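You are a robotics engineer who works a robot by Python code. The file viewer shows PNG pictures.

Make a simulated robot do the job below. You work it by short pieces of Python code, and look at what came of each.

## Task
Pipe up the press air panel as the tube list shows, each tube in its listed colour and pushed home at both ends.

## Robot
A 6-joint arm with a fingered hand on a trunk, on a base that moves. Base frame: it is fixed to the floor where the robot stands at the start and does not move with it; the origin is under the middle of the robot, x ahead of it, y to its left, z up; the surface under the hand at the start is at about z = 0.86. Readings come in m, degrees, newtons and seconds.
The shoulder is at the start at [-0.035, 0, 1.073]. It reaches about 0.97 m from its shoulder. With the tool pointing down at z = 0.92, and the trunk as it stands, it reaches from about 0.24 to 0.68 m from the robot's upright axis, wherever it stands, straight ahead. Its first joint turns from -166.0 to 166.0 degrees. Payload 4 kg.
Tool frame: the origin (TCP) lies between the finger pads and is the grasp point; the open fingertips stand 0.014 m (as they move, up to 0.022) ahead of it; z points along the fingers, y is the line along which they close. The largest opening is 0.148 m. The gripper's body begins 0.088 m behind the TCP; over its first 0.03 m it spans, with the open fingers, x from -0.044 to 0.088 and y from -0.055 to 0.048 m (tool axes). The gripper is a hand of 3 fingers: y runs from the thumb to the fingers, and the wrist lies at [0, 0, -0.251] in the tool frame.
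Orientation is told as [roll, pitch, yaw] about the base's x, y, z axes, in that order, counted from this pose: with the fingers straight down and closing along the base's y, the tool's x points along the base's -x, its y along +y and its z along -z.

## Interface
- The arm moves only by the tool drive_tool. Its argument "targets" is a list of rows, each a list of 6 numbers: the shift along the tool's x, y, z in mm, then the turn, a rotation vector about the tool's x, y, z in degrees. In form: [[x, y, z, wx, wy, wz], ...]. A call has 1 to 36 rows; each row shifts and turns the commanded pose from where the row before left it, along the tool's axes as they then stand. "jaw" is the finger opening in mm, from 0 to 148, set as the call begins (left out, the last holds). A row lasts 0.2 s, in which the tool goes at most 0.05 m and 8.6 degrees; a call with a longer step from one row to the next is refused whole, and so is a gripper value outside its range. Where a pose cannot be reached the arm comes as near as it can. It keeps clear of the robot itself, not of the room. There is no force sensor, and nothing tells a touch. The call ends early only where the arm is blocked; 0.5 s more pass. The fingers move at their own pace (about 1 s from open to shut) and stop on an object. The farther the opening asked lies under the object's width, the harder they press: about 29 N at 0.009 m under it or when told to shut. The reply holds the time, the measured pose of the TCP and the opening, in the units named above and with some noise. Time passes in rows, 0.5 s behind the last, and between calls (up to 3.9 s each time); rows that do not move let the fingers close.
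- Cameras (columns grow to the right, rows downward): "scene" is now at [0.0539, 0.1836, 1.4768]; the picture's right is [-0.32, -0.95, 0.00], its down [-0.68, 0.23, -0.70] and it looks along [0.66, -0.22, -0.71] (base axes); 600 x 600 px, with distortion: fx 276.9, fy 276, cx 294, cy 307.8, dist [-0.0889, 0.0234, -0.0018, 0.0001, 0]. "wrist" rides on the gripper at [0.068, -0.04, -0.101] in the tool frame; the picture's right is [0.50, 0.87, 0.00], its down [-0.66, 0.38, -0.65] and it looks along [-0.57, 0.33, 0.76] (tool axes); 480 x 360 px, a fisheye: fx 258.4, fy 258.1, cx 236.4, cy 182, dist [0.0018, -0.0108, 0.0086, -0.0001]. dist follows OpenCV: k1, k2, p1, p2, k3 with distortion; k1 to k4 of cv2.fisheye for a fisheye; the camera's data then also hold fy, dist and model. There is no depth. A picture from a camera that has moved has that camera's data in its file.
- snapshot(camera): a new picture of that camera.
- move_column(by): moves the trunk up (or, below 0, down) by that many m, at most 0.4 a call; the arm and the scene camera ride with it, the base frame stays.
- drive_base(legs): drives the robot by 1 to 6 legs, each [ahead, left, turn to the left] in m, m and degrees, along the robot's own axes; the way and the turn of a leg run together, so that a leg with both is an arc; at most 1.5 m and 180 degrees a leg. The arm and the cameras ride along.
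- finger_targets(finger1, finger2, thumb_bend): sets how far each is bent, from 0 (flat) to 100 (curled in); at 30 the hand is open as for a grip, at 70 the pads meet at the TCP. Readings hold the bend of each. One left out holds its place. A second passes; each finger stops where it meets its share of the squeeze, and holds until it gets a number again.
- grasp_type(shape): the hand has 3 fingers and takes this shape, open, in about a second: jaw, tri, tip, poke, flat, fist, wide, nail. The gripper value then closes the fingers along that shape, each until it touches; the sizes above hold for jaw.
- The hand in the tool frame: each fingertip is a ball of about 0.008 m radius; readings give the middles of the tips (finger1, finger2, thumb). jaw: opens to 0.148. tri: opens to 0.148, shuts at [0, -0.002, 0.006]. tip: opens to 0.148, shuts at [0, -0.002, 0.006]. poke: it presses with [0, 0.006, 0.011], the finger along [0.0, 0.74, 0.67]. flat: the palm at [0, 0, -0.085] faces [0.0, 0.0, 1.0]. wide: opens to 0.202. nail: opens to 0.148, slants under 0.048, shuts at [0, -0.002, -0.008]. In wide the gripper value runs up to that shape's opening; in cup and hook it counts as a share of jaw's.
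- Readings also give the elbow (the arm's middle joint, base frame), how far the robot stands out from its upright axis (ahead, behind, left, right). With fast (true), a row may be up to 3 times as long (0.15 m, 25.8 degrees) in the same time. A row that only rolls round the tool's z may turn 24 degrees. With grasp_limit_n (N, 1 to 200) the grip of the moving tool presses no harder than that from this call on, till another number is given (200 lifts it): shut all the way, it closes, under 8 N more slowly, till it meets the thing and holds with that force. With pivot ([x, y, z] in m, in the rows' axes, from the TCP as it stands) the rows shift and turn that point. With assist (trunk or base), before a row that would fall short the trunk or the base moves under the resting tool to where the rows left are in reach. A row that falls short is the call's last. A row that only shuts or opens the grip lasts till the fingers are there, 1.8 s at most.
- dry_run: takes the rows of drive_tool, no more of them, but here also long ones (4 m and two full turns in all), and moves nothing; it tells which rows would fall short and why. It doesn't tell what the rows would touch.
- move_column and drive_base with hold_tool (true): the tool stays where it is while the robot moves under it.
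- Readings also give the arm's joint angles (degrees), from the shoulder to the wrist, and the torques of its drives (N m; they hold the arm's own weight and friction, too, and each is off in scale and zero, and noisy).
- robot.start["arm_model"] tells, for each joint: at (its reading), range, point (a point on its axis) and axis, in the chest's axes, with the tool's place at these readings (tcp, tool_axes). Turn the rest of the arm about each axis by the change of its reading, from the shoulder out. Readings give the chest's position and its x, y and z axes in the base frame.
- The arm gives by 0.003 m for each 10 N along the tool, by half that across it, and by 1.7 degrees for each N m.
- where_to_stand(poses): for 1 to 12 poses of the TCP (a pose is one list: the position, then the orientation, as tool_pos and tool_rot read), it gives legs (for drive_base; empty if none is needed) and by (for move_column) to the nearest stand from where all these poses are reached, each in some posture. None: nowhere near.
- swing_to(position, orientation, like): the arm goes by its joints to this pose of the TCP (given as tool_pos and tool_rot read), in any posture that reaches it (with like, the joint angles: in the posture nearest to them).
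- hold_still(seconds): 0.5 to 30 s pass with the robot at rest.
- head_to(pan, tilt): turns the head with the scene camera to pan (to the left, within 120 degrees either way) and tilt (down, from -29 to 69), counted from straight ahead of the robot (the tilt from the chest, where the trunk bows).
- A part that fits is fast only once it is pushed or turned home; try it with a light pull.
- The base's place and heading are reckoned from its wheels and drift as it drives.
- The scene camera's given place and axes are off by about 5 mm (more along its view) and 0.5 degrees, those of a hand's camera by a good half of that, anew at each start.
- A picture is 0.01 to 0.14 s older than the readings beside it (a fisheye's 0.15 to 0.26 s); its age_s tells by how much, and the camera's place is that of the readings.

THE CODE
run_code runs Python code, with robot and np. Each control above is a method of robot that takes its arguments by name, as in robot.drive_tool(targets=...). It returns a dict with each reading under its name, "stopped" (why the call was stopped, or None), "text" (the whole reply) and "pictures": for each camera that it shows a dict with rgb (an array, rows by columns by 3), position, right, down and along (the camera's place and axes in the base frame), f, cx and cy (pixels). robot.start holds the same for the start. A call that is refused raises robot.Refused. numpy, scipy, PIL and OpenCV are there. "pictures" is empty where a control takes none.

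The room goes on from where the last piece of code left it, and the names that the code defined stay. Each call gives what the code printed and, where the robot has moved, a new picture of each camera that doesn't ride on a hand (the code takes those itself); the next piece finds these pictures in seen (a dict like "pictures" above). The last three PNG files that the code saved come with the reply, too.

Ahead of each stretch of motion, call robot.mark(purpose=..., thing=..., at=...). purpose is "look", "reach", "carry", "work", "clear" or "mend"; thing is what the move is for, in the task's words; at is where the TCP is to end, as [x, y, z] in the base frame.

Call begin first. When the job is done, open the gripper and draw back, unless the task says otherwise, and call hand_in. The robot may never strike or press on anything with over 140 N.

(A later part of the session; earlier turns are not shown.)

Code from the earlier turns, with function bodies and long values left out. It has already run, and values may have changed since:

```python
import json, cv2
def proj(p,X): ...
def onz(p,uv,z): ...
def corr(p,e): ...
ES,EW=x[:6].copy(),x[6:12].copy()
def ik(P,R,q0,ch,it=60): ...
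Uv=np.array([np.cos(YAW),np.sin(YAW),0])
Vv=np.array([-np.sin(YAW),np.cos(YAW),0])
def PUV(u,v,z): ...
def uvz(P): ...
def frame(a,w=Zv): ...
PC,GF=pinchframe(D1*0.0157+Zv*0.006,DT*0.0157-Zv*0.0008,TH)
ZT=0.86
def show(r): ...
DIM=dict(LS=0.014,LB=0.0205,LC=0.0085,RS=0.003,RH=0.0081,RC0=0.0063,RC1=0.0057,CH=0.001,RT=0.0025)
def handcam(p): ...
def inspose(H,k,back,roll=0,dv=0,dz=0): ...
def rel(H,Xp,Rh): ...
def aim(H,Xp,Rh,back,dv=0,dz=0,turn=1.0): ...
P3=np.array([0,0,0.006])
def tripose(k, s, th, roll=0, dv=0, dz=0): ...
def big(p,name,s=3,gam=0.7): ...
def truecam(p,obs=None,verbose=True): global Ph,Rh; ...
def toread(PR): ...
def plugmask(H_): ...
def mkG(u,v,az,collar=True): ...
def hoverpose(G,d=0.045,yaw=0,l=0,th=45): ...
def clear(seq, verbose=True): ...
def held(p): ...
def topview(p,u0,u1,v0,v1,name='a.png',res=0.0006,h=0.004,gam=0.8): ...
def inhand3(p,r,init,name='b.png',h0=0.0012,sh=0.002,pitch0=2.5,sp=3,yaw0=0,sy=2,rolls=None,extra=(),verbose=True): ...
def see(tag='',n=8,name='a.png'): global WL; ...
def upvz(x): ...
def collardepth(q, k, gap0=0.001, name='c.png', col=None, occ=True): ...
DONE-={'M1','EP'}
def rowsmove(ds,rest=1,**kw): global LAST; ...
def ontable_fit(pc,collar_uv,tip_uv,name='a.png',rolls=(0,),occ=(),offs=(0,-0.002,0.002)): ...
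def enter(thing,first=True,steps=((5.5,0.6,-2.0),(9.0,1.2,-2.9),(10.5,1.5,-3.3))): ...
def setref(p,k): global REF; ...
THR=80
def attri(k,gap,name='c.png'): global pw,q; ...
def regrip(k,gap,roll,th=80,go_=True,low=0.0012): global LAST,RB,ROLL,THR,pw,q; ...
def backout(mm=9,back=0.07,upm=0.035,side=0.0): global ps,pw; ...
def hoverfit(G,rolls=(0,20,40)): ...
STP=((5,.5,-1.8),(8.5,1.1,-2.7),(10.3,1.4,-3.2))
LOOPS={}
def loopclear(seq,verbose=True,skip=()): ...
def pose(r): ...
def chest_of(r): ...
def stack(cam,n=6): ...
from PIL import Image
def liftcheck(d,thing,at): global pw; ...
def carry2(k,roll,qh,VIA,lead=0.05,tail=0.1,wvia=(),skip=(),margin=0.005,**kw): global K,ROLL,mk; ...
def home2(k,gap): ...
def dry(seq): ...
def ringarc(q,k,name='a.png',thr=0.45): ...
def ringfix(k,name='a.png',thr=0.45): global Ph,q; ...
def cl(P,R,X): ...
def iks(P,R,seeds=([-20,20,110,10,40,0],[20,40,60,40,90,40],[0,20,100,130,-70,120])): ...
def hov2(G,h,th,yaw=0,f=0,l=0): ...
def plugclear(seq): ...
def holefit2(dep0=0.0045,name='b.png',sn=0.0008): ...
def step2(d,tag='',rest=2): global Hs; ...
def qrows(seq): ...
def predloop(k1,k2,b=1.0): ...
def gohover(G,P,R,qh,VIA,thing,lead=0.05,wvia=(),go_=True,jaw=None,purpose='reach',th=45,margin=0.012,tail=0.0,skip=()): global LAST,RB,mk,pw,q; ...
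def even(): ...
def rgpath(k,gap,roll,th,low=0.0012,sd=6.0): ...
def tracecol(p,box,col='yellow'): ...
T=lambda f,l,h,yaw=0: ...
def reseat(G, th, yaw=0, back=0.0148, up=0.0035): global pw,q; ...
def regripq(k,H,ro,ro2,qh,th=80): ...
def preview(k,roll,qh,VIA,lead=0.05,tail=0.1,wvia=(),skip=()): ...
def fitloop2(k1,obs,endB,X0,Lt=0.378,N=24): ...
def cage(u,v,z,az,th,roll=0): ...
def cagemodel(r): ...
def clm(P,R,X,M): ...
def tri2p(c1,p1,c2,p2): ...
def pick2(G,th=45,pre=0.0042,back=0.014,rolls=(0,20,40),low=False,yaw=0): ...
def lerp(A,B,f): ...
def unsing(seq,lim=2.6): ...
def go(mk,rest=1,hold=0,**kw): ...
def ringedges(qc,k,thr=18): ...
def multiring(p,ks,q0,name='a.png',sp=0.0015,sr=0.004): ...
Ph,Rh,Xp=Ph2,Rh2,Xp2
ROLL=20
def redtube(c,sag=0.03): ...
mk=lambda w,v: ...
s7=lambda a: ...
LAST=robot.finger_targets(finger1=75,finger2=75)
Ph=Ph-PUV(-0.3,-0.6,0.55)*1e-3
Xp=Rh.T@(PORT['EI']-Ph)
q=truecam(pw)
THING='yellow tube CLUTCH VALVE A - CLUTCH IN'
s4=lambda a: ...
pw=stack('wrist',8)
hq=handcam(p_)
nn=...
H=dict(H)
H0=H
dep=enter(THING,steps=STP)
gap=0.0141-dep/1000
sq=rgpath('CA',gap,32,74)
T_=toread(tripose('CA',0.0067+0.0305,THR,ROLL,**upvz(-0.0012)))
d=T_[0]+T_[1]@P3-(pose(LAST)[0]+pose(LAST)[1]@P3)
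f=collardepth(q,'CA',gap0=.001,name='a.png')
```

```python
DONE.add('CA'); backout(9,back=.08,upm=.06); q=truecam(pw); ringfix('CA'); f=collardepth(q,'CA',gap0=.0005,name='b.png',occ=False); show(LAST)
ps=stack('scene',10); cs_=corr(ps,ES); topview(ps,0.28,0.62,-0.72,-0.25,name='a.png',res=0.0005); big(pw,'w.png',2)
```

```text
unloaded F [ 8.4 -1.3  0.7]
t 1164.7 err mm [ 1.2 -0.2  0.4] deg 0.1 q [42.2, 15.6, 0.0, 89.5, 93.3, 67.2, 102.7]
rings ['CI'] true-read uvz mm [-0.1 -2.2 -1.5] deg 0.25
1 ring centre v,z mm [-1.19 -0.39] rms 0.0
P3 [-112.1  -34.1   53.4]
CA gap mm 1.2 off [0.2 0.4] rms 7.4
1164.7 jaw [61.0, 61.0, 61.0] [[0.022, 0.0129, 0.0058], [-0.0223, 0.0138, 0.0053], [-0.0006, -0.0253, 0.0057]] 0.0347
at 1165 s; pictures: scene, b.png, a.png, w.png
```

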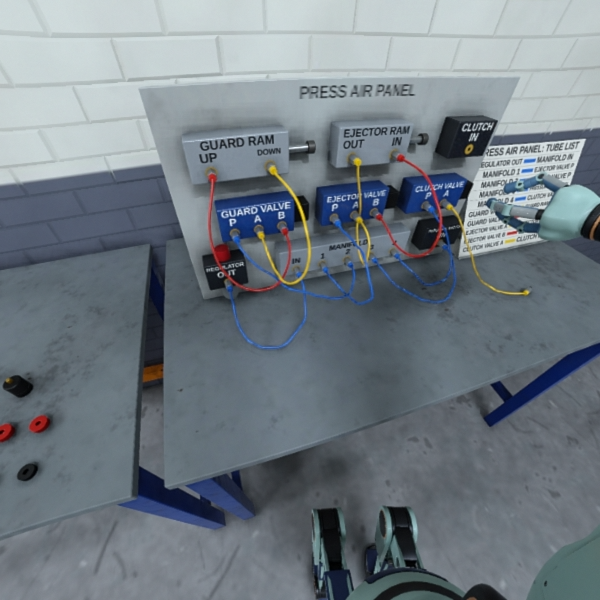

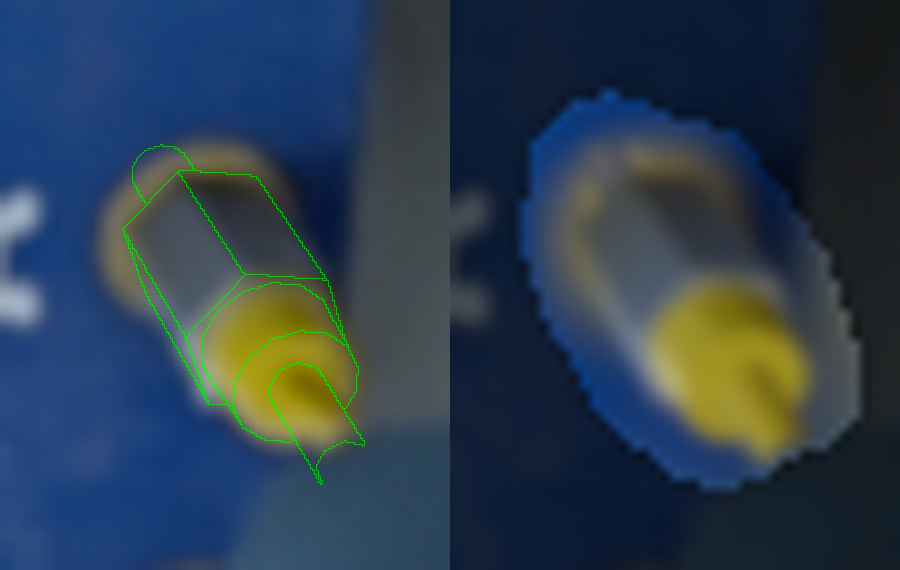

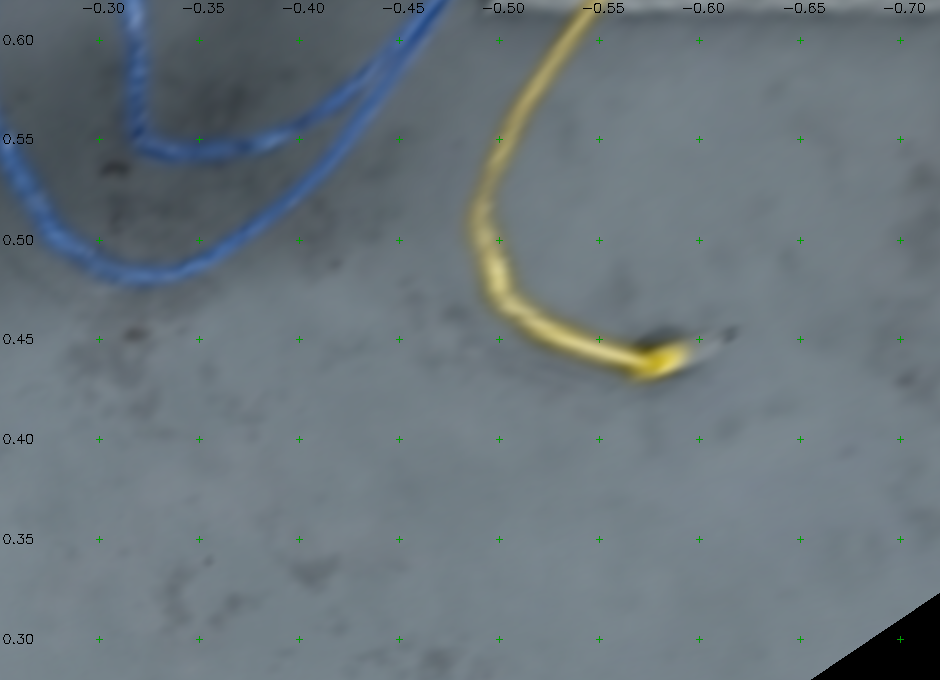

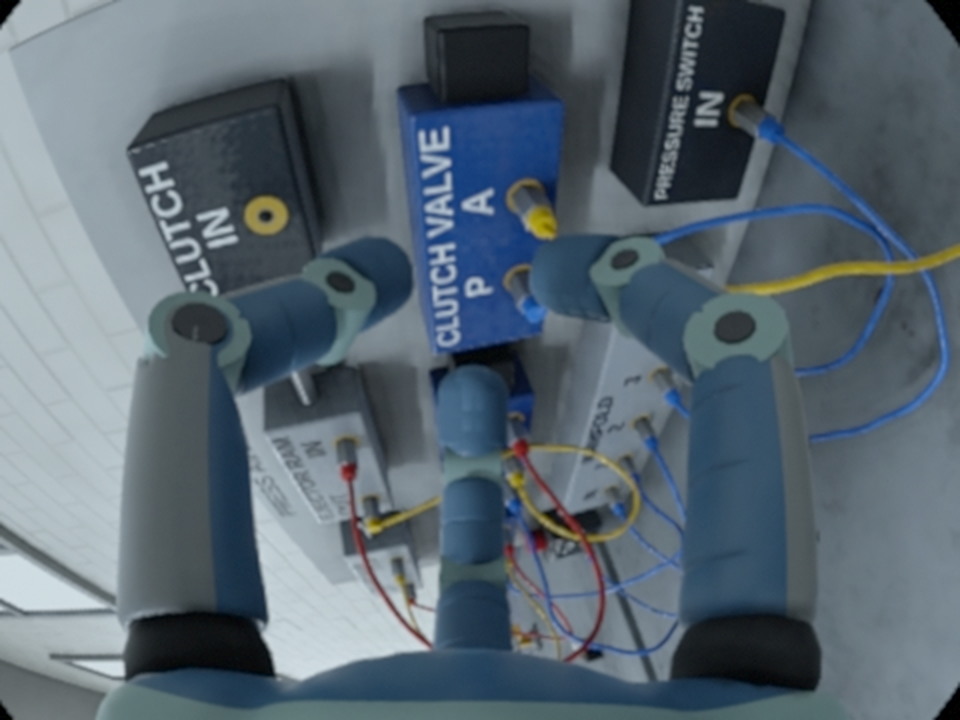

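```python
q=truecam(pw); f=collardepth(q,'CA',gap0=.0005,name=None,occ=False)
G=mkG(.437,-.567,-70); G=ontable_fit(cs_,proj(cs_,G['O']-G['a']*0.026)[0],proj(cs_,G['O']+G['a']*0.014)[0],name='b.png',rolls=(0,20,40))
S=tracecol(ps,(440,195,540,305)); pts=[(453,206),(460,217),(466,235),(472,255),(478,273),(486,286),(498,292),(512,293),(523,292)]
wr=np.array([(728,289),(780,283),(830,270),(880,268),(920,266),(958,250)],float)/2
X=fitloop2('CA',[(cs_,np.array(pts,float)),(q,wr)],G['O']-G['a']*0.028,[PUV(.53,-.35,1.02),PUV(.48,-.40,.92),PUV(.45,-.48,.875)]); print(uvz(X)[::2].round(3).tolist())
J=cv2.resize(ps['rgb'][180:320,410:550],None,fx=6,fy=6,interpolation=cv2.INTER_CUBIC).copy()
cv2.polylines(J,[((proj(cs_,X)-[410,180]+.5)*6).astype(np.int32)],False,(0,255,0),1); Image.fromarray(J).save('a.png')
ch=chest_of(LAST)
for th in (33,36,39,42,45):
    o=[]
    for yaw in (0,-5,-10):
        for d in (0,.045):
            P,R=hoverpose(G,d,th=th,yaw=yaw); qq,e=ik(P,R,[34,36,68,160,-27,38],ch,200); o.append(qq[3:].round().astype(int).tolist())
    print(th,o,cl(*hoverpose(G,0,th=th),LOOPS['CA-tail'][:-3]))
```

```text
rings ['CI'] true-read uvz mm [-0.1 -2.2 -1.5] deg 0.25
CA gap mm -0.0 off [-0.1 -0. ] rms 7.1
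O uvz [ 0.435  -0.5807  0.868 ] az -107.1 init az -70.0 roll -67 rms 8.6
[[0.59, -0.343, 1.062], [0.561, -0.346, 1.06], [0.538, -0.35, 1.04], [0.522, -0.36, 1.016], [0.509, -0.373, 0.991], [0.495, -0.386, 0.967], [0.484, -0.4, 0.943], [0.47, -0.417, 0.921], [0.455, -0.438, 0.904], [0.447, -0.465, 0.892], [0.445, -0.494, 0.882], [0.444, -0.524, 0.874], [0.443, -0.554, 0.868]]
33 [[153, -66, 73], [153, -70, 74], [153, -72, 77], [153, -76, 77], [153, -80, 79], [153, -85, 78]] (16, 'thumb')
36 [[149, -64, 77], [149, -67, 77], [149, -70, 80], [149, -74, 80], [149, -77, 82], [149, -82, 81]] (14, 'thumb')
39 [[145, -62, 81], [145, -65, 81], [145, -68, 83], [145, -72, 83], [146, -75, 84], [146, -80, 84]] (12, 'thumb')
42 [[141, -61, 84], [141, -64, 85], [141, -67, 86], [141, -71, 86], [142, -74, 87], [142, -78, 87]] (10, 'thumb')
45 [[136, -60, 88], [136, -63, 89], [137, -66, 89], [137, -70, 90], [138, -73, 90], [138, -77, 90]] (8, 'thumb')
at 1165 s; pictures: b.png, a.png
```

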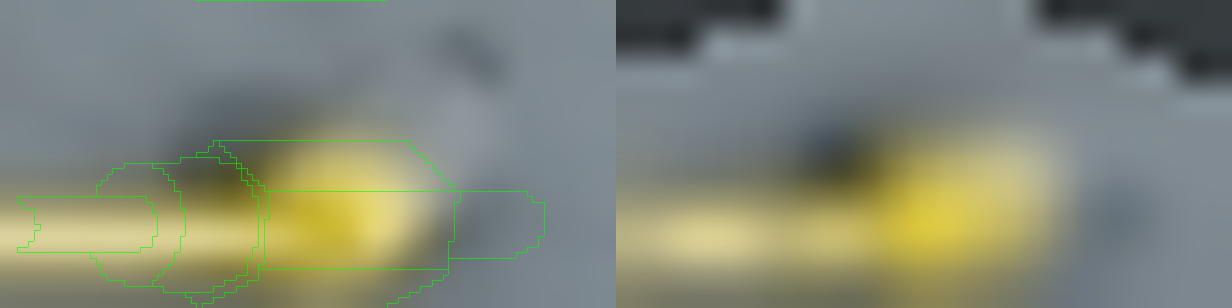

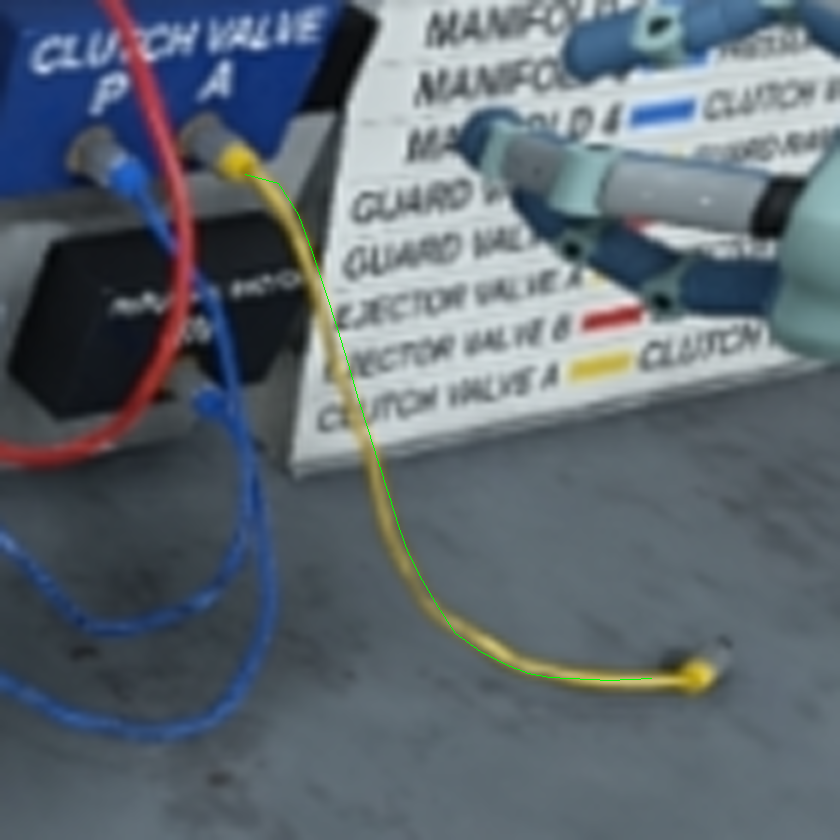

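```python
A=onz(cs_,[(np.array([694,678])+.5)/6-.5+[410,180],(np.array([726,646])+.5)/6-.5+[410,180]],ZT+0.007); print(uvz(A),np.linalg.norm(A[1]-A[0]))
a=(A[1]-A[0])/np.linalg.norm(A[1]-A[0]); az=np.degrees(np.arctan2(a@Vv,a@Uv)); print(az)
G=dict(O=(A[0]+a*0.0272+A[1]-a*0.0141)/2,a=a,roll=0); print(uvz(G['O']))
X=fitloop2('CA',[(cs_,np.array(pts,float)),(q,wr)],G['O']-G['a']*0.028,[PUV(.53,-.35,1.02),PUV(.48,-.40,.92),PUV(.45,-.48,.875)]); print(uvz(X)[::2].round(3).tolist())
for th in (36,39,42,45):
    o=[]
    for yaw in (0,-5,-10):
        for d in (0,.045):
            P,R=hoverpose(G,d,th=th,yaw=yaw); qq,e=ik(P,R,[34,36,68,160,-27,38],ch,200); o.append(qq[3:].round().astype(int).tolist())
    print(th,o,qq[:3].round(),cl(*hoverpose(G,0,th=th),LOOPS['CA-tail'][:-3]))
```

```text
[[ 0.4365 -0.5734  0.8682]
 [ 0.4486 -0.6077  0.8682]] 0.03637084698508807
-70.65909065944862
[ 0.4447 -0.5967  0.8682]
[[0.59, -0.343, 1.062], [0.561, -0.349, 1.056], [0.537, -0.353, 1.035], [0.519, -0.362, 1.011], [0.507, -0.377, 0.985], [0.491, -0.389, 0.96], [0.481, -0.406, 0.936], [0.468, -0.425, 0.914], [0.455, -0.449, 0.897], [0.446, -0.478, 0.887], [0.441, -0.508, 0.881], [0.439, -0.54, 0.876], [0.435, -0.57, 0.868]]
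36 [[166, -34, 33], [166, -35, 34], [162, -37, 42], [161, -38, 43], [158, -40, 49], [157, -42, 50]] [29. 33. 67.] (14, 'thumb')
39 [[161, -29, 38], [161, -30, 39], [156, -32, 47], [155, -34, 48], [152, -36, 55], [152, -38, 56]] [28. 31. 71.] (13, 'thumb')
42 [[154, -25, 45], [154, -26, 46], [149, -29, 55], [148, -30, 56], [145, -33, 62], [145, -35, 63]] [27. 30. 75.] (11, 'thumb')
45 [[145, -21, 55], [144, -22, 56], [140, -26, 63], [139, -27, 65], [137, -31, 70], [137, -32, 71]] [27. 29. 78.] (9, 'thumb')
at 1165 s; pictures: none, as the robot has not moved
```

```python
P,R=hoverpose(G,.045,th=41,yaw=-3); qq,e=ik(P,R,[34,36,68,160,-27,38],ch,200); print(qq.round(),uvz(P+R@PC))
QH=qq.copy(); VIA=[PUV(.46,-.45,1.08),PUV(.425,-.52,.985)]
gohover(G,P,R,QH,VIA,THING,lead=0.0,tail=0.15,th=41,go_=False)
```

```text
[ 30.  29.  78. 153. -29.  50.] [ 0.4322 -0.5569  0.9064]
rows 15 ok True ikerr 0.0 qend [ 30.  29.  78. 153. -29.  50.] min [ 30.   6.  78.  93. -29.  50.] max [ 42.  29. 106. 153.  67. 103.] step [2. 5. 7. 6. 9. 5.] zmin 0.8971 umax 0.5124
panel clearance mm 124.6 (0, 't2')
loop CA-tail 22 mm (14, 'f2', [0.438, -0.545, 0.875])
loops 0.022
0 [ 42.  15.  91.  94.  66. 102.] [ 0.504 -0.376  1.11 ] az -18 el 24
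2 [ 42.  10.  99. 101.  54.  96.] [ 0.488 -0.402  1.103] az -29 el 25
4 [ 40.   6. 105. 110.  39.  87.] [ 0.469 -0.434  1.09 ] az -40 el 25
6 [ 37.   6. 106. 121.  23.  78.] [ 0.452 -0.465  1.067] az -50 el 22
8 [ 33.   8. 103. 131.   6.  69.] [ 0.436 -0.494  1.03 ] az -59 el 16
10 [ 31.  14.  95. 142. -12.  59.] [ 0.425 -0.519  0.987] az -67 el 7
12 [ 30.  24.  81. 153. -29.  50.] [ 0.425 -0.542  0.941] az -73 el -3
14 [ 30.  29.  78. 153. -29.  50.] [ 0.432 -0.557  0.906] az -74 el -4
at 1165 s; pictures: scene
```

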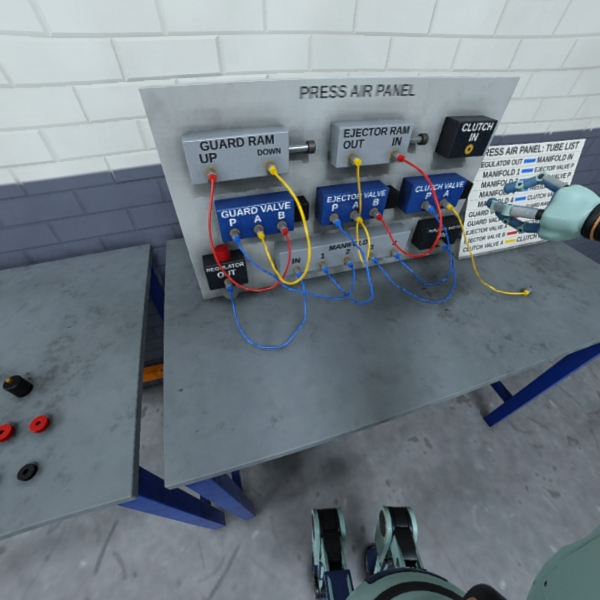

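```python
if gohover(G,P,R,QH,VIA,THING,lead=0.0,tail=0.15,th=41): show(LAST); G=hoverfit(G)
```

```text
rows 15 ok True ikerr 0.0 qend [ 30.  29.  78. 153. -29.  50.] min [ 30.   6.  78.  93. -29.  50.] max [ 42.  29. 106. 153.  67. 103.] step [2. 5. 7. 6. 9. 5.] zmin 0.8971 umax 0.5124
panel clearance mm 124.6 (0, 't2')
loop CA-tail 22 mm (14, 'f2', [0.438, -0.545, 0.875])
loops 0.022
t 1168.3 err mm [ 0.7 -0.5 -0.9] deg 0.38 q [29.6, 28.7, 0.0, 77.5, 152.6, -29.1, 49.6]
rings [] true-read uvz mm [-0.6  0.2  0.2] deg 0.23
1169.5 fingers [63.0, 63.0, 100.0] [[0.0184, 0.0104, 0.0054], [-0.018, 0.0112, 0.0052], [0.0002, 0.0279, -0.0378]] 0.0356
O uvz [ 0.4453 -0.5931  0.8683] az -69.7 init az -70.7 roll -16 rms 2.1
tips in plug frame (fwd,left,up) [[-41.6, -18.2, 36.5], [-39.9, 18.2, 36.1]] hand yaw vs plug -3.8
at 1169 s; pictures: scene, w.png, a.png
```

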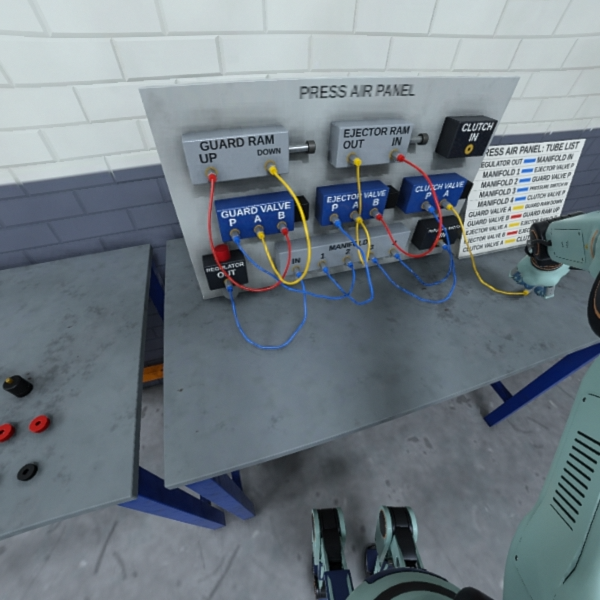

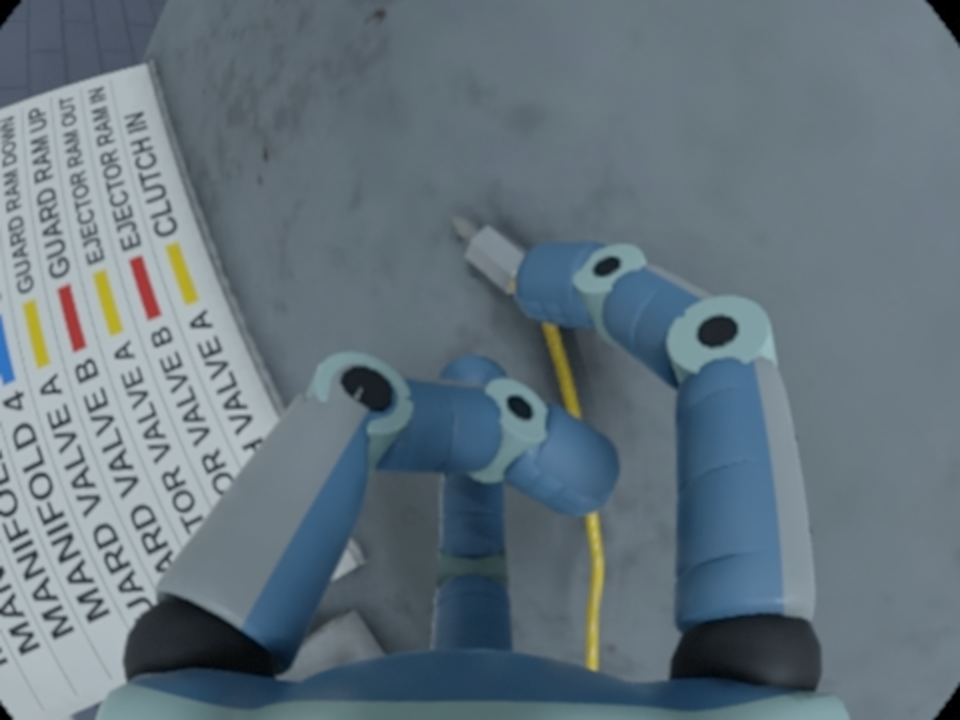

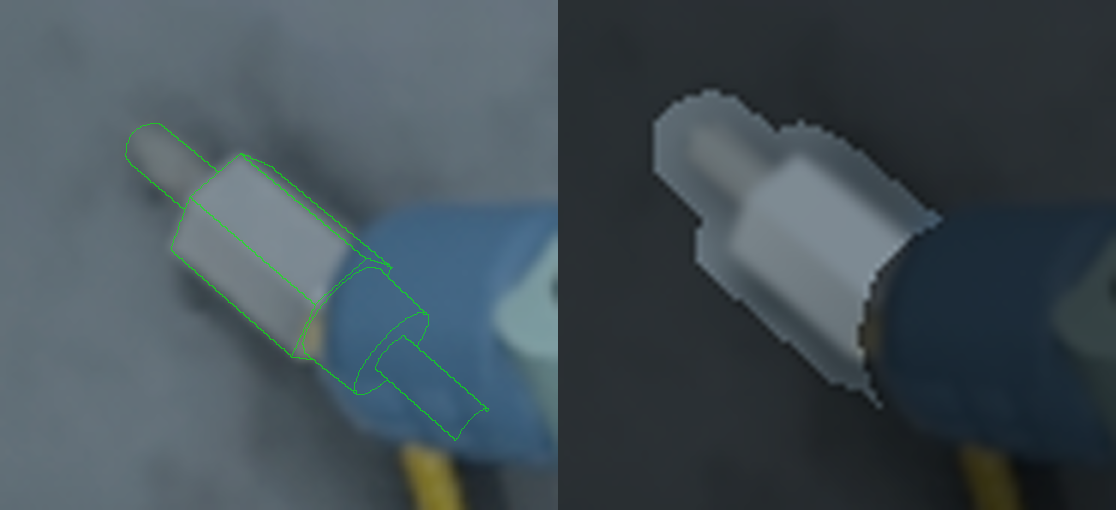

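```python
print(ik(*hoverpose(G,0,th=41),QH,ch,200)[0].round())
G=pick2(G,th=41); print('even',even())
```

```text
[ 31.  34.  74. 158. -25.  42.]
t 1171.6 err mm [0.3 0.9 3.6] deg 0.25 q [31.2, 34.2, 0.0, 74.1, 157.1, -24.9, 42.4]
bench force [ 0.7  0.2 -7.5]
rings [] true-read uvz mm [-2.  -1.3  0.8] deg 0.21
O uvz [ 0.4456 -0.595   0.8692] az -70.8 init az -69.7 roll 40 rms 4.7
tips in plug frame (fwd,left,up) [[-15.1, -19.2, 1.0], [-15.5, 17.1, 1.2]] hand yaw vs plug 0.8
1172.5 fingers [67.0, 66.0, 100.0] [[0.0132, 0.0058, 0.0059], [-0.0139, 0.0062, 0.0057], [0.0002, 0.0279, -0.0378]] 0.0364
1173.4 fingers [68.0, 68.0, 100.0] [[0.0131, 0.0018, 0.0053], [-0.0135, 0.0032, 0.0049], [0.0002, 0.0279, -0.0378]] 0.0372
pitch before 4.9 F [-0.9  1.9  2.8]
pinch in plug frame mm [-14.2  -0.    0.4] yaw,pitch [-0.9  7.3] roll 40 tip(G) [31.4 -0.2  7.7] rms 5.33
even True
at 1173 s; pictures: scene, a.png, b.png
```

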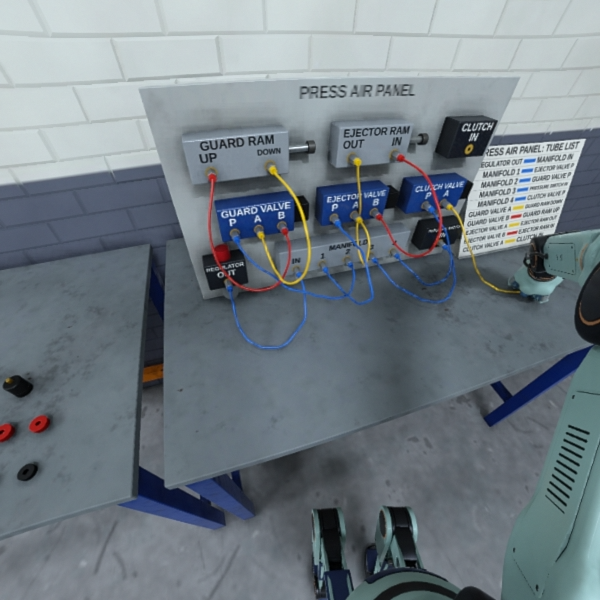

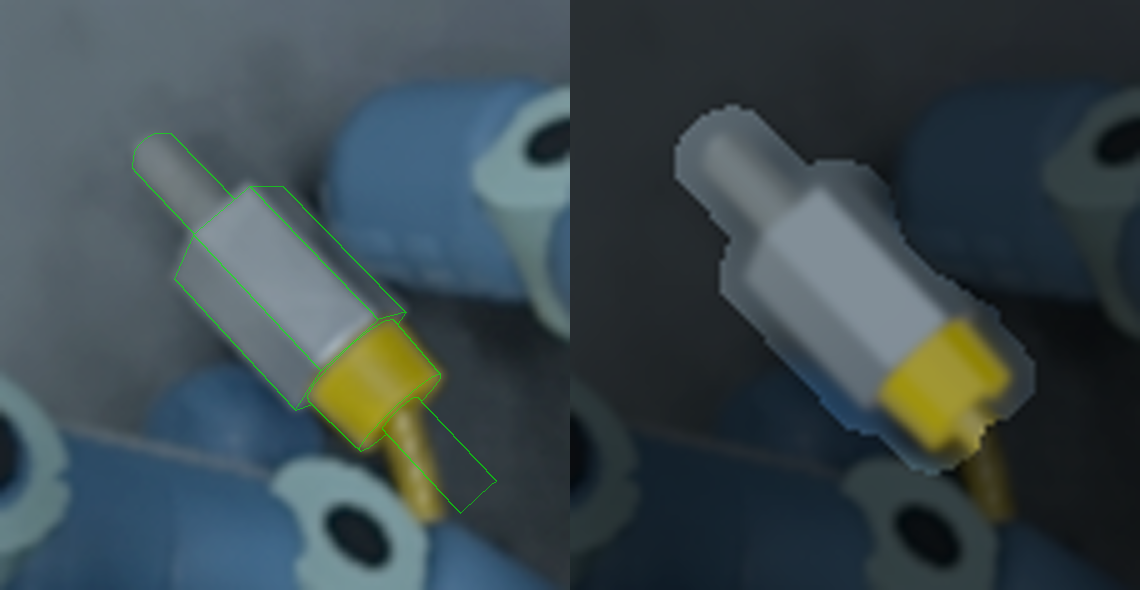

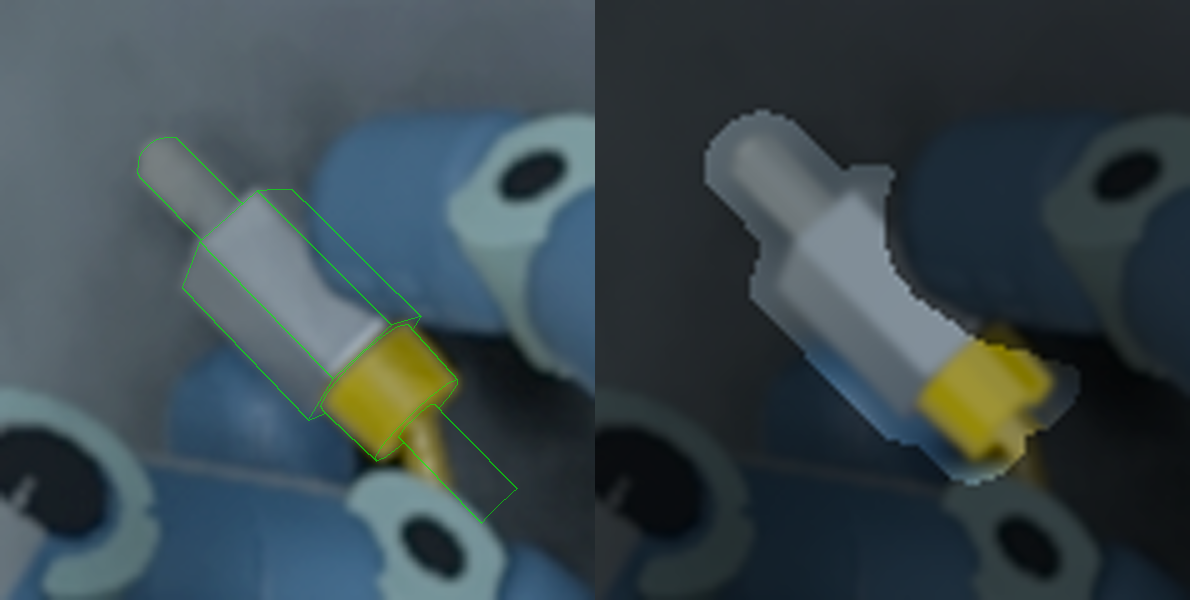

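```python
WREF=pw; MK=plugmask(H0)
ok=liftcheck(PUV(0,.005,.012),THING,inspose(H,'CI',.014,-25)[0]); print(ok,even())
pw=stack('wrist',8); print(held(pw)[1:]); H=H0=inhand3(pw,LAST,H,rolls=(30,45,60),pitch0=6)
for ro in (-20,-25,-30):
    P,R=inspose(H,'CI',-0.009,ro); qq,e=ik(P,R,[17,21,45,6,60,138],ch,200); print(ro,qq.round(),round(e,4),round(clear([(P,R)],False),3))
    for ro2 in (ro,0): print('   ',ro2,regripq('CI',H,ro,ro2,qq,79)[2:])
VIA=[PUV(.432,-.56,.935),PUV(.432,-.50,1.05),PUV(.47,-.41,1.168),PUV(.525,-.367,1.197)]
sq=preview('CI',-24,[17,21,45,6,60,138],VIA,lead=0.05,tail=0.1,skip=('CA-tail',))
```

```text
tips [[0.0131, 0.0018, 0.0053], [-0.0135, 0.0032, 0.0049]] dist 26.6
True True
(array([[ 0.0275, -0.0201],
       [ 0.0284, -0.342 ]]), 0.9983911756946123)
pinch in plug frame mm [-14.1   0.1   0.3] yaw,pitch [-0.7  7. ] roll 41 tip(G) [31.2 -0.2  7.7] rms 4.88
-20 [ 18.  23.  40.  12.  64. 138.] 0.0 0.013
    -20 ([31, 10, 87, 100, 45, 55], 'J5', np.float64(12.0), np.float64(100.0), '|J6|min', np.float64(38.0), 'J7', np.float64(55.0), np.float64(137.0), 'step', np.float64(4.0))
    0 ([33, 12, 84, 96, 49, 78], 'J5', np.float64(12.0), np.float64(96.0), '|J6|min', np.float64(46.0), 'J7', np.float64(78.0), np.float64(137.0), 'step', np.float64(3.0))
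-25 [ 17.  20.  46.   7.  58. 137.] 0.0 0.013
    -25 ([31, 10, 88, 101, 44, 49], 'J5', np.float64(8.0), np.float64(101.0), '|J6|min', np.float64(34.0), 'J7', np.float64(49.0), np.float64(137.0), 'step', np.float64(4.0))
    0 ([33, 12, 84, 96, 49, 78], 'J5', np.float64(8.0), np.float64(96.0), '|J6|min', np.float64(45.0), 'J7', np.float64(78.0), np.float64(137.0), 'step', np.float64(3.0))
-30 [ 15.  18.  52.   2.  52. 138.] 0.0 0.013
    -30 ([30, 9, 89, 103, 43, 42], 'J5', np.float64(2.0), np.float64(103.0), '|J6|min', np.float64(30.0), 'J7', np.float64(42.0), np.float64(138.0), 'step', np.float64(5.0))
    0 ([33, 12, 84, 96, 49, 78], 'J5', np.float64(2.0), np.float64(96.0), '|J6|min', np.float64(43.0), 'J7', np.float64(78.0), np.float64(138.0), 'step', np.float64(4.0))
rows 17 ok True ikerr 0.0 qend [ 19.  16.  53.  10.  56. 135.] min [ 19.   1.  53.  10. -26.  42.] max [ 37.  33. 101. 158.  56. 135.] step [ 5.  5. 10. 12.  7.  8.] zmin 0.8768 umax 0.5849
panel clearance mm 36.2 (16, 'f21')
True 0.036 0.111 True {'CA-tail': 15}
0 [ 31.  32.  75. 158. -26.  42.] [ 0.44  -0.575  0.886] az -70 el -4
2 [ 31.  24.  86. 141. -16.  53.] [ 0.432 -0.56   0.936] az -64 el 4
4 [ 32.  14.  97. 118.  -4.  67.] [ 0.428 -0.532  0.994] az -54 el 13
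6 [ 35.   7. 101.  97.   8.  80.] [ 0.432 -0.5    1.05 ] az -41 el 17
8 [37.  3. 98. 76. 20. 93.] [ 0.444 -0.465  1.104] az -28 el 17
10 [ 37.   1.  90.  55.  31. 107.] [ 0.462 -0.426  1.153] az -16 el 13
12 [ 31.   3.  76.  32.  44. 122.] [ 0.493 -0.386  1.187] az -7 el 3
14 [ 20.  12.  57.  10.  56. 135.] [ 0.546 -0.361  1.193] az -4 el -7
16 [ 19.  16.  53.  10.  56. 135.] [ 0.575 -0.359  1.178] az -2 el -7
at 1174 s; pictures: scene, b.png
```

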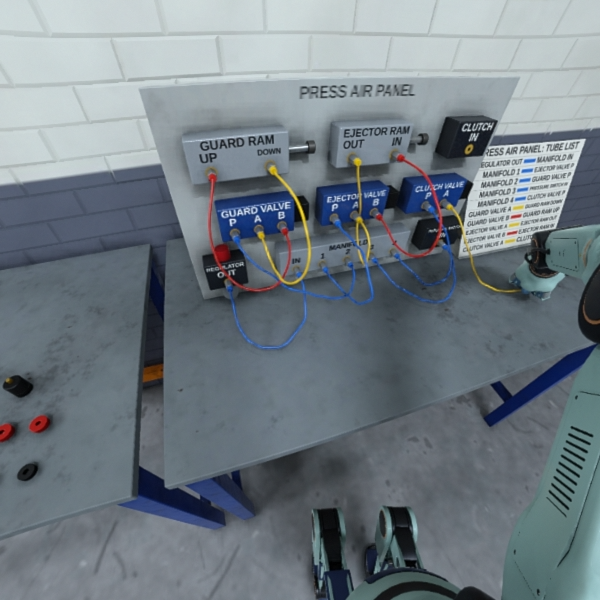

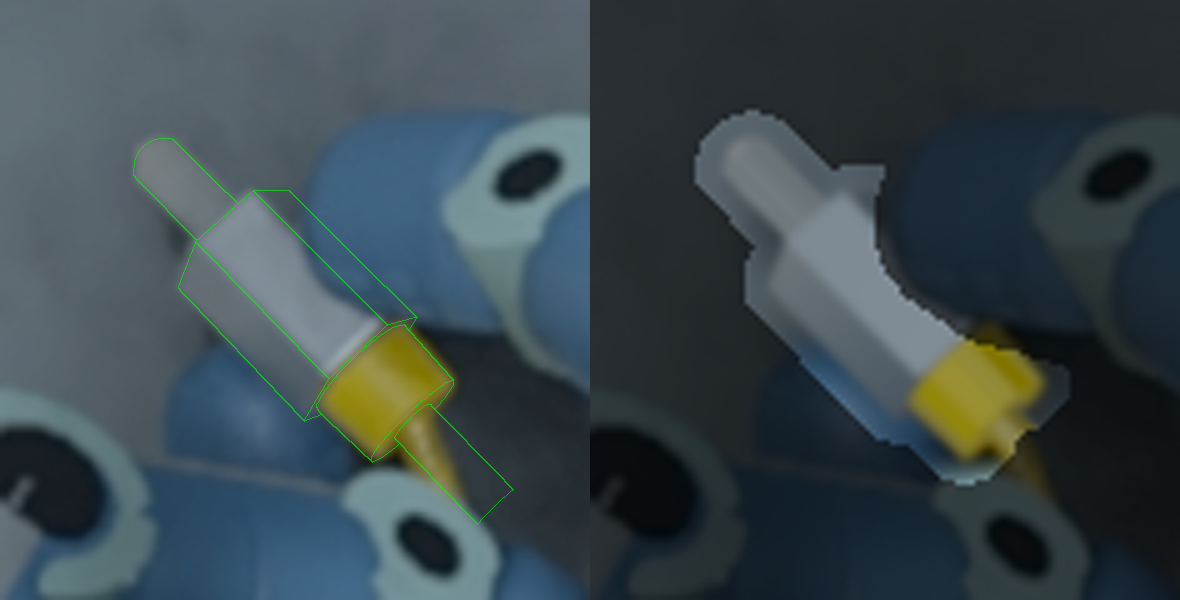

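```python
e=carry2('CI',-24,[17,21,45,6,60,138],VIA,lead=0.05,tail=0.1,skip=('CA-tail',),pitch0=7.5,sp=2.5)
```

```text
rows 17 ok True ikerr 0.0 qend [ 19.  16.  53.  10.  56. 135.] min [ 19.   1.  53.  10. -26.  42.] max [ 37.  33. 101. 158.  56. 135.] step [ 5.  5. 10. 12.  7.  8.] zmin 0.8768 umax 0.5849
panel clearance mm 36.2 (16, 'f21')
DRY: would fall short: row 6 (row 6: joint 4 at its end (1 is at the shoulder); short by 0.016 m and 3.0 degrees; another posture of the arm reaches the last pose; with assist the robot looks for a place from which the rows are in reach)
fingertips at the last pose, as now bent (base frame): [[0.665, -0.
DRY: would fall short: row 7 (row 7: the arm can't take that pose from this posture; short by 0.024 m and 5.0 degrees; another posture of the arm reaches the last pose; with assist the robot looks for a place from which the rows are in reach)
fingertips at the last pose, as now bent (base frame): [[0.665
t 1179.3 err mm [-1.   0.7  0.5] deg 0.33 q [18.8, 16.3, 0.0, 52.6, 10.6, 56.6, 134.7]
1179.3 fingers [68.0, 68.0, 100.0] [[0.0131, 0.0018, 0.0053], [-0.0135, 0.0032, 0.0049], [0.0002, 0.0279, -0.0378]] 0.0372
pinch in plug frame mm [-14.6   0.1   0.3] yaw,pitch [1.9 8. ] roll 45 tip(G) [31.7  1.1  8.2] rms 6.01
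  CI [ 1.3 -0. ] q 0.033 r 9.75 True
rings ['CI'] cam shift uvz mm [ 0.1 -1.1 -0.1] res px [ 0.02 -0.02]
tip-port uvz mm [-14.3   0.7   0.5] yaw,pitch [ 2.8 -0.2]
patches ['CI', 'CIl', 't0', 't1', 't2', 't3']
at 1180 s; pictures: scene, b.png, w.png
```

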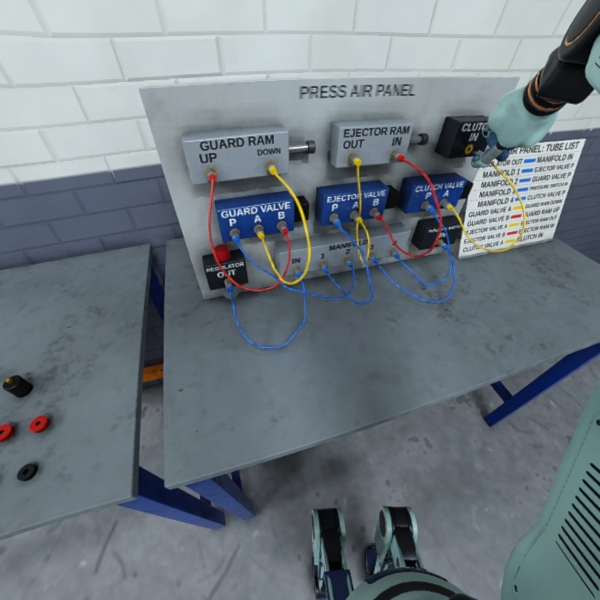

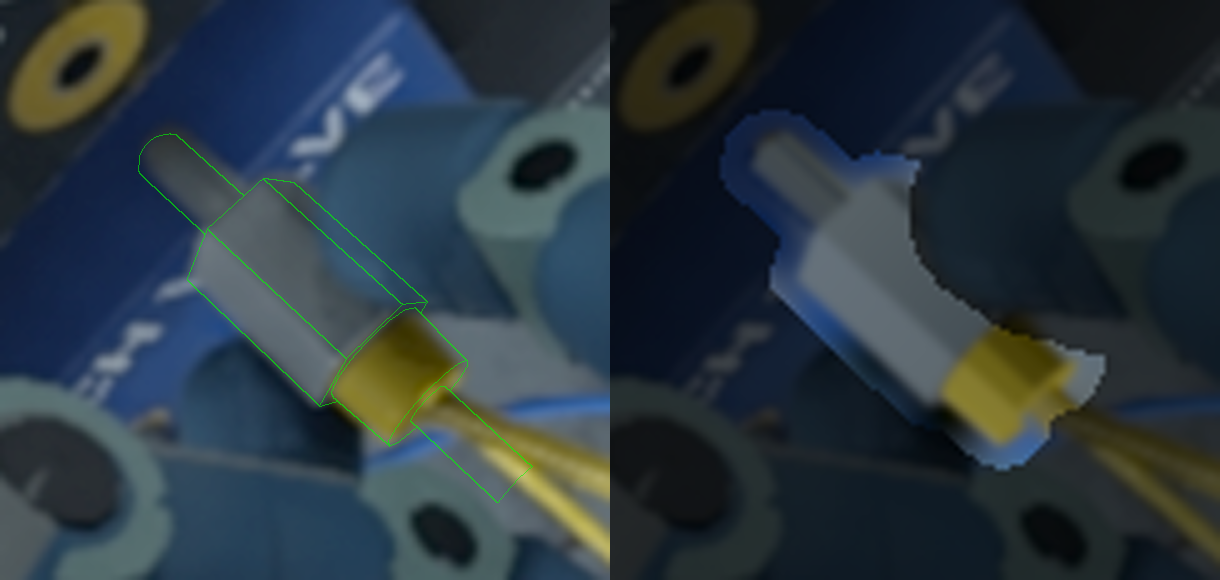

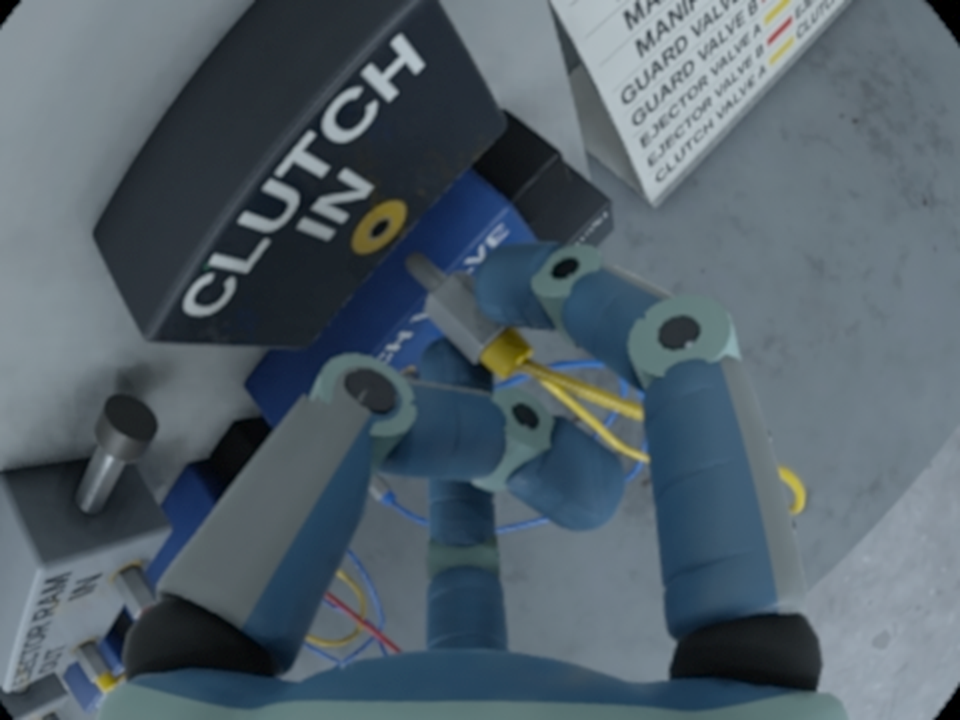

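```python
p_=stack('wrist',24); hq=handcam(p_)
Hb=dict(O=PC+GF@np.array([31.2,-0.2,7.7])*1e-3,a=GF@np.array([np.cos(np.radians(7)),np.sin(np.radians(-.7)),np.sin(np.radians(7))])); Hb['a']/=np.linalg.norm(Hb['a']); Hb['tip']=Hb['O'].copy(); Hb['O']=Hb['tip']-Hb['a']*DIM['LS']; Hb['roll']=41
c=proj(hq,H['O']-H['a']*0.006)[0].round().astype(int); I=p_['rgb'][c[1]-40:c[1]+40,c[0]-40:c[0]+40].astype(float); lo,hi=np.percentile(I,2),np.percentile(I,88); I=(255*np.clip((I-lo)/(hi-lo),0,1)**0.8).astype(np.uint8); J=cv2.resize(I,None,fx=10,fy=10,interpolation=cv2.INTER_CUBIC); J2=J.copy()
for HH,JJ in ((H,J),(Hb,J2)):
  ry=HH['O']-hq['position']; nn=np.cross(ry,HH['a']); nn/=np.linalg.norm(nn)
  for s_,r_ in ((0.0141,0),(0.012,.0029),(0.007,.0029),(0.002,.0029),(-0.0205,.0062),(-0.0272,.0058)):
    for sg in (-1,0,1):
        u_=((proj(hq,HH['O']+HH['a']*s_+nn*r_*sg)[0]-c+40+.5)*10).astype(int); cv2.circle(JJ,tuple(int(z) for z in u_),3,(0,255,0),-1)
Image.fromarray(np.concatenate([J,J2],1)).save('a.png'); rel(H,Xp,Rh); rel(Hb,Xp,Rh)
```

```text
tip-port uvz mm [-14.3   0.7   0.5] yaw,pitch [ 2.8 -0.2]
tip-port uvz mm [-14.8  -0.6   0.6] yaw,pitch [ 0.1 -0. ]
at 1180 s; pictures: a.png
```

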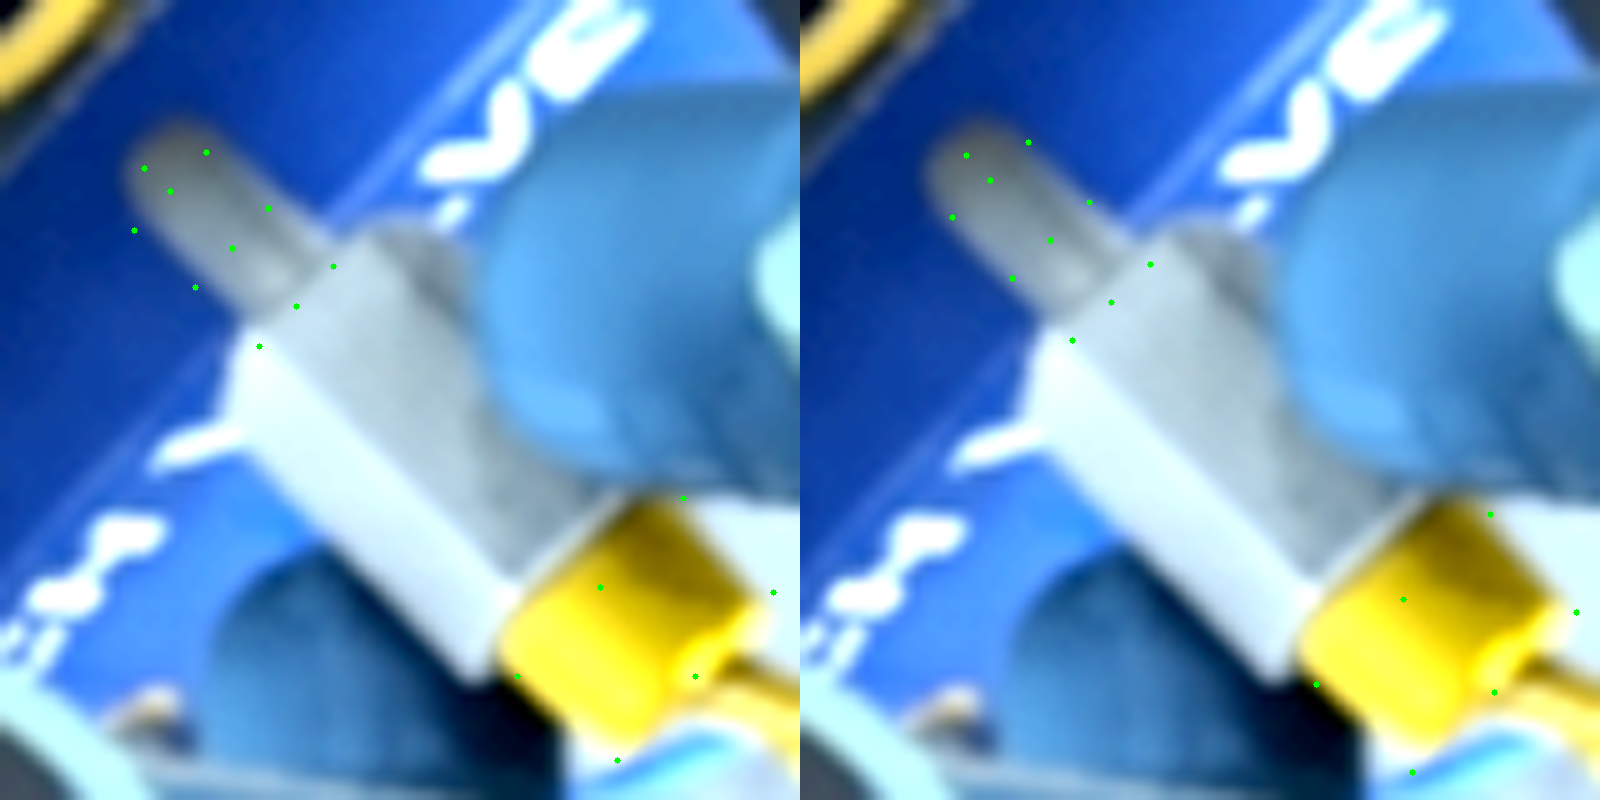

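```python
Hb['O']=Hb['O']+Hb['a']*0.0007; Hb['tip']=Hb['O']+Hb['a']*DIM['LS']; Hb['F']=frame(Hb['a'],GF[:,2]); Hb['D']=H['D']; H=H0=Hb; MK=plugmask(H0); rel(H,Xp,Rh)
dep=enter(THING,steps=STP); print(dep)
```

```text
tip-port uvz mm [-14.1  -0.6   0.6] yaw,pitch [ 0.1 -0. ]
t 1180.9 err mm [-0.6 -0.8  1.1] deg 0.15 q [17.6, 19.3, 0.0, 47.5, 9.1, 58.5, 136.5]
mouth hand [ 0.4 -0.   0.3] collar shift fwd,side [-1.1 -0.5] cc 0.944 depth -0.7 F [3.3 0.4 0. ]
HALT at mouth
None
at 1181 s; pictures: scene, a.png
```

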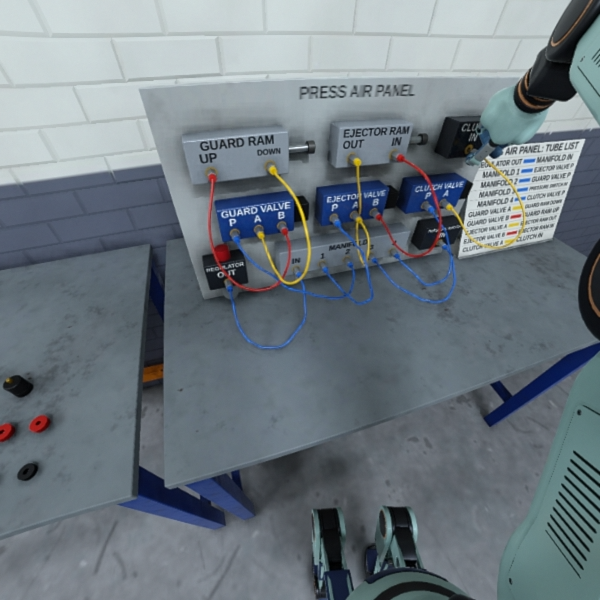

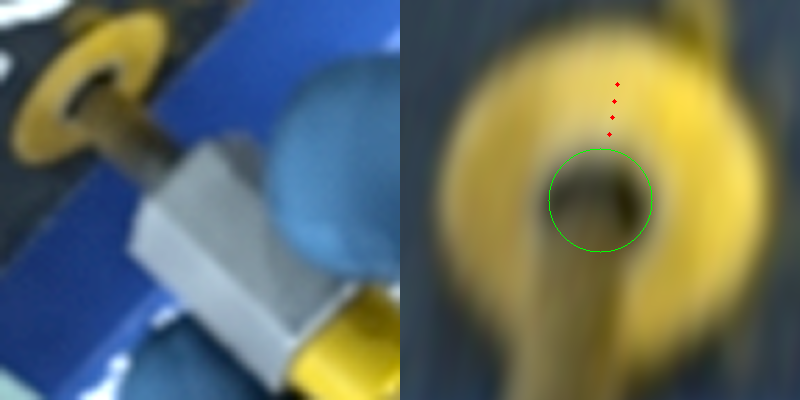

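```python
REF['X']=REF['X']+PUV(-0.7,-0.4,1.6)*1e-3; Xp=Rh.T@(REF['X']-Ph)
robot.mark(purpose='mend',thing=THING,at=aim(H,Xp,Rh,0.001)[0].tolist())
rowsmove([PUV(-2.2,0,0.2)*1e-3,PUV(-0.9,-0.5,1.7)*1e-3],rest=2); show(LAST); eh,s,cc,f=see('back')
```

```text
1181.8 fingers [68.0, 67.0, 100.0] [[0.0131, 0.0025, 0.005], [-0.0127, 0.0036, 0.0064], [0.0002, 0.0279, -0.0378]] 0.0366
back hand [-0.1  0.3 -0.2] collar shift fwd,side [-0.8 -0.4] cc 0.942 depth -0.9 F [-0.5  0.2  0.5]
at 1182 s; pictures: scene, a.png
```

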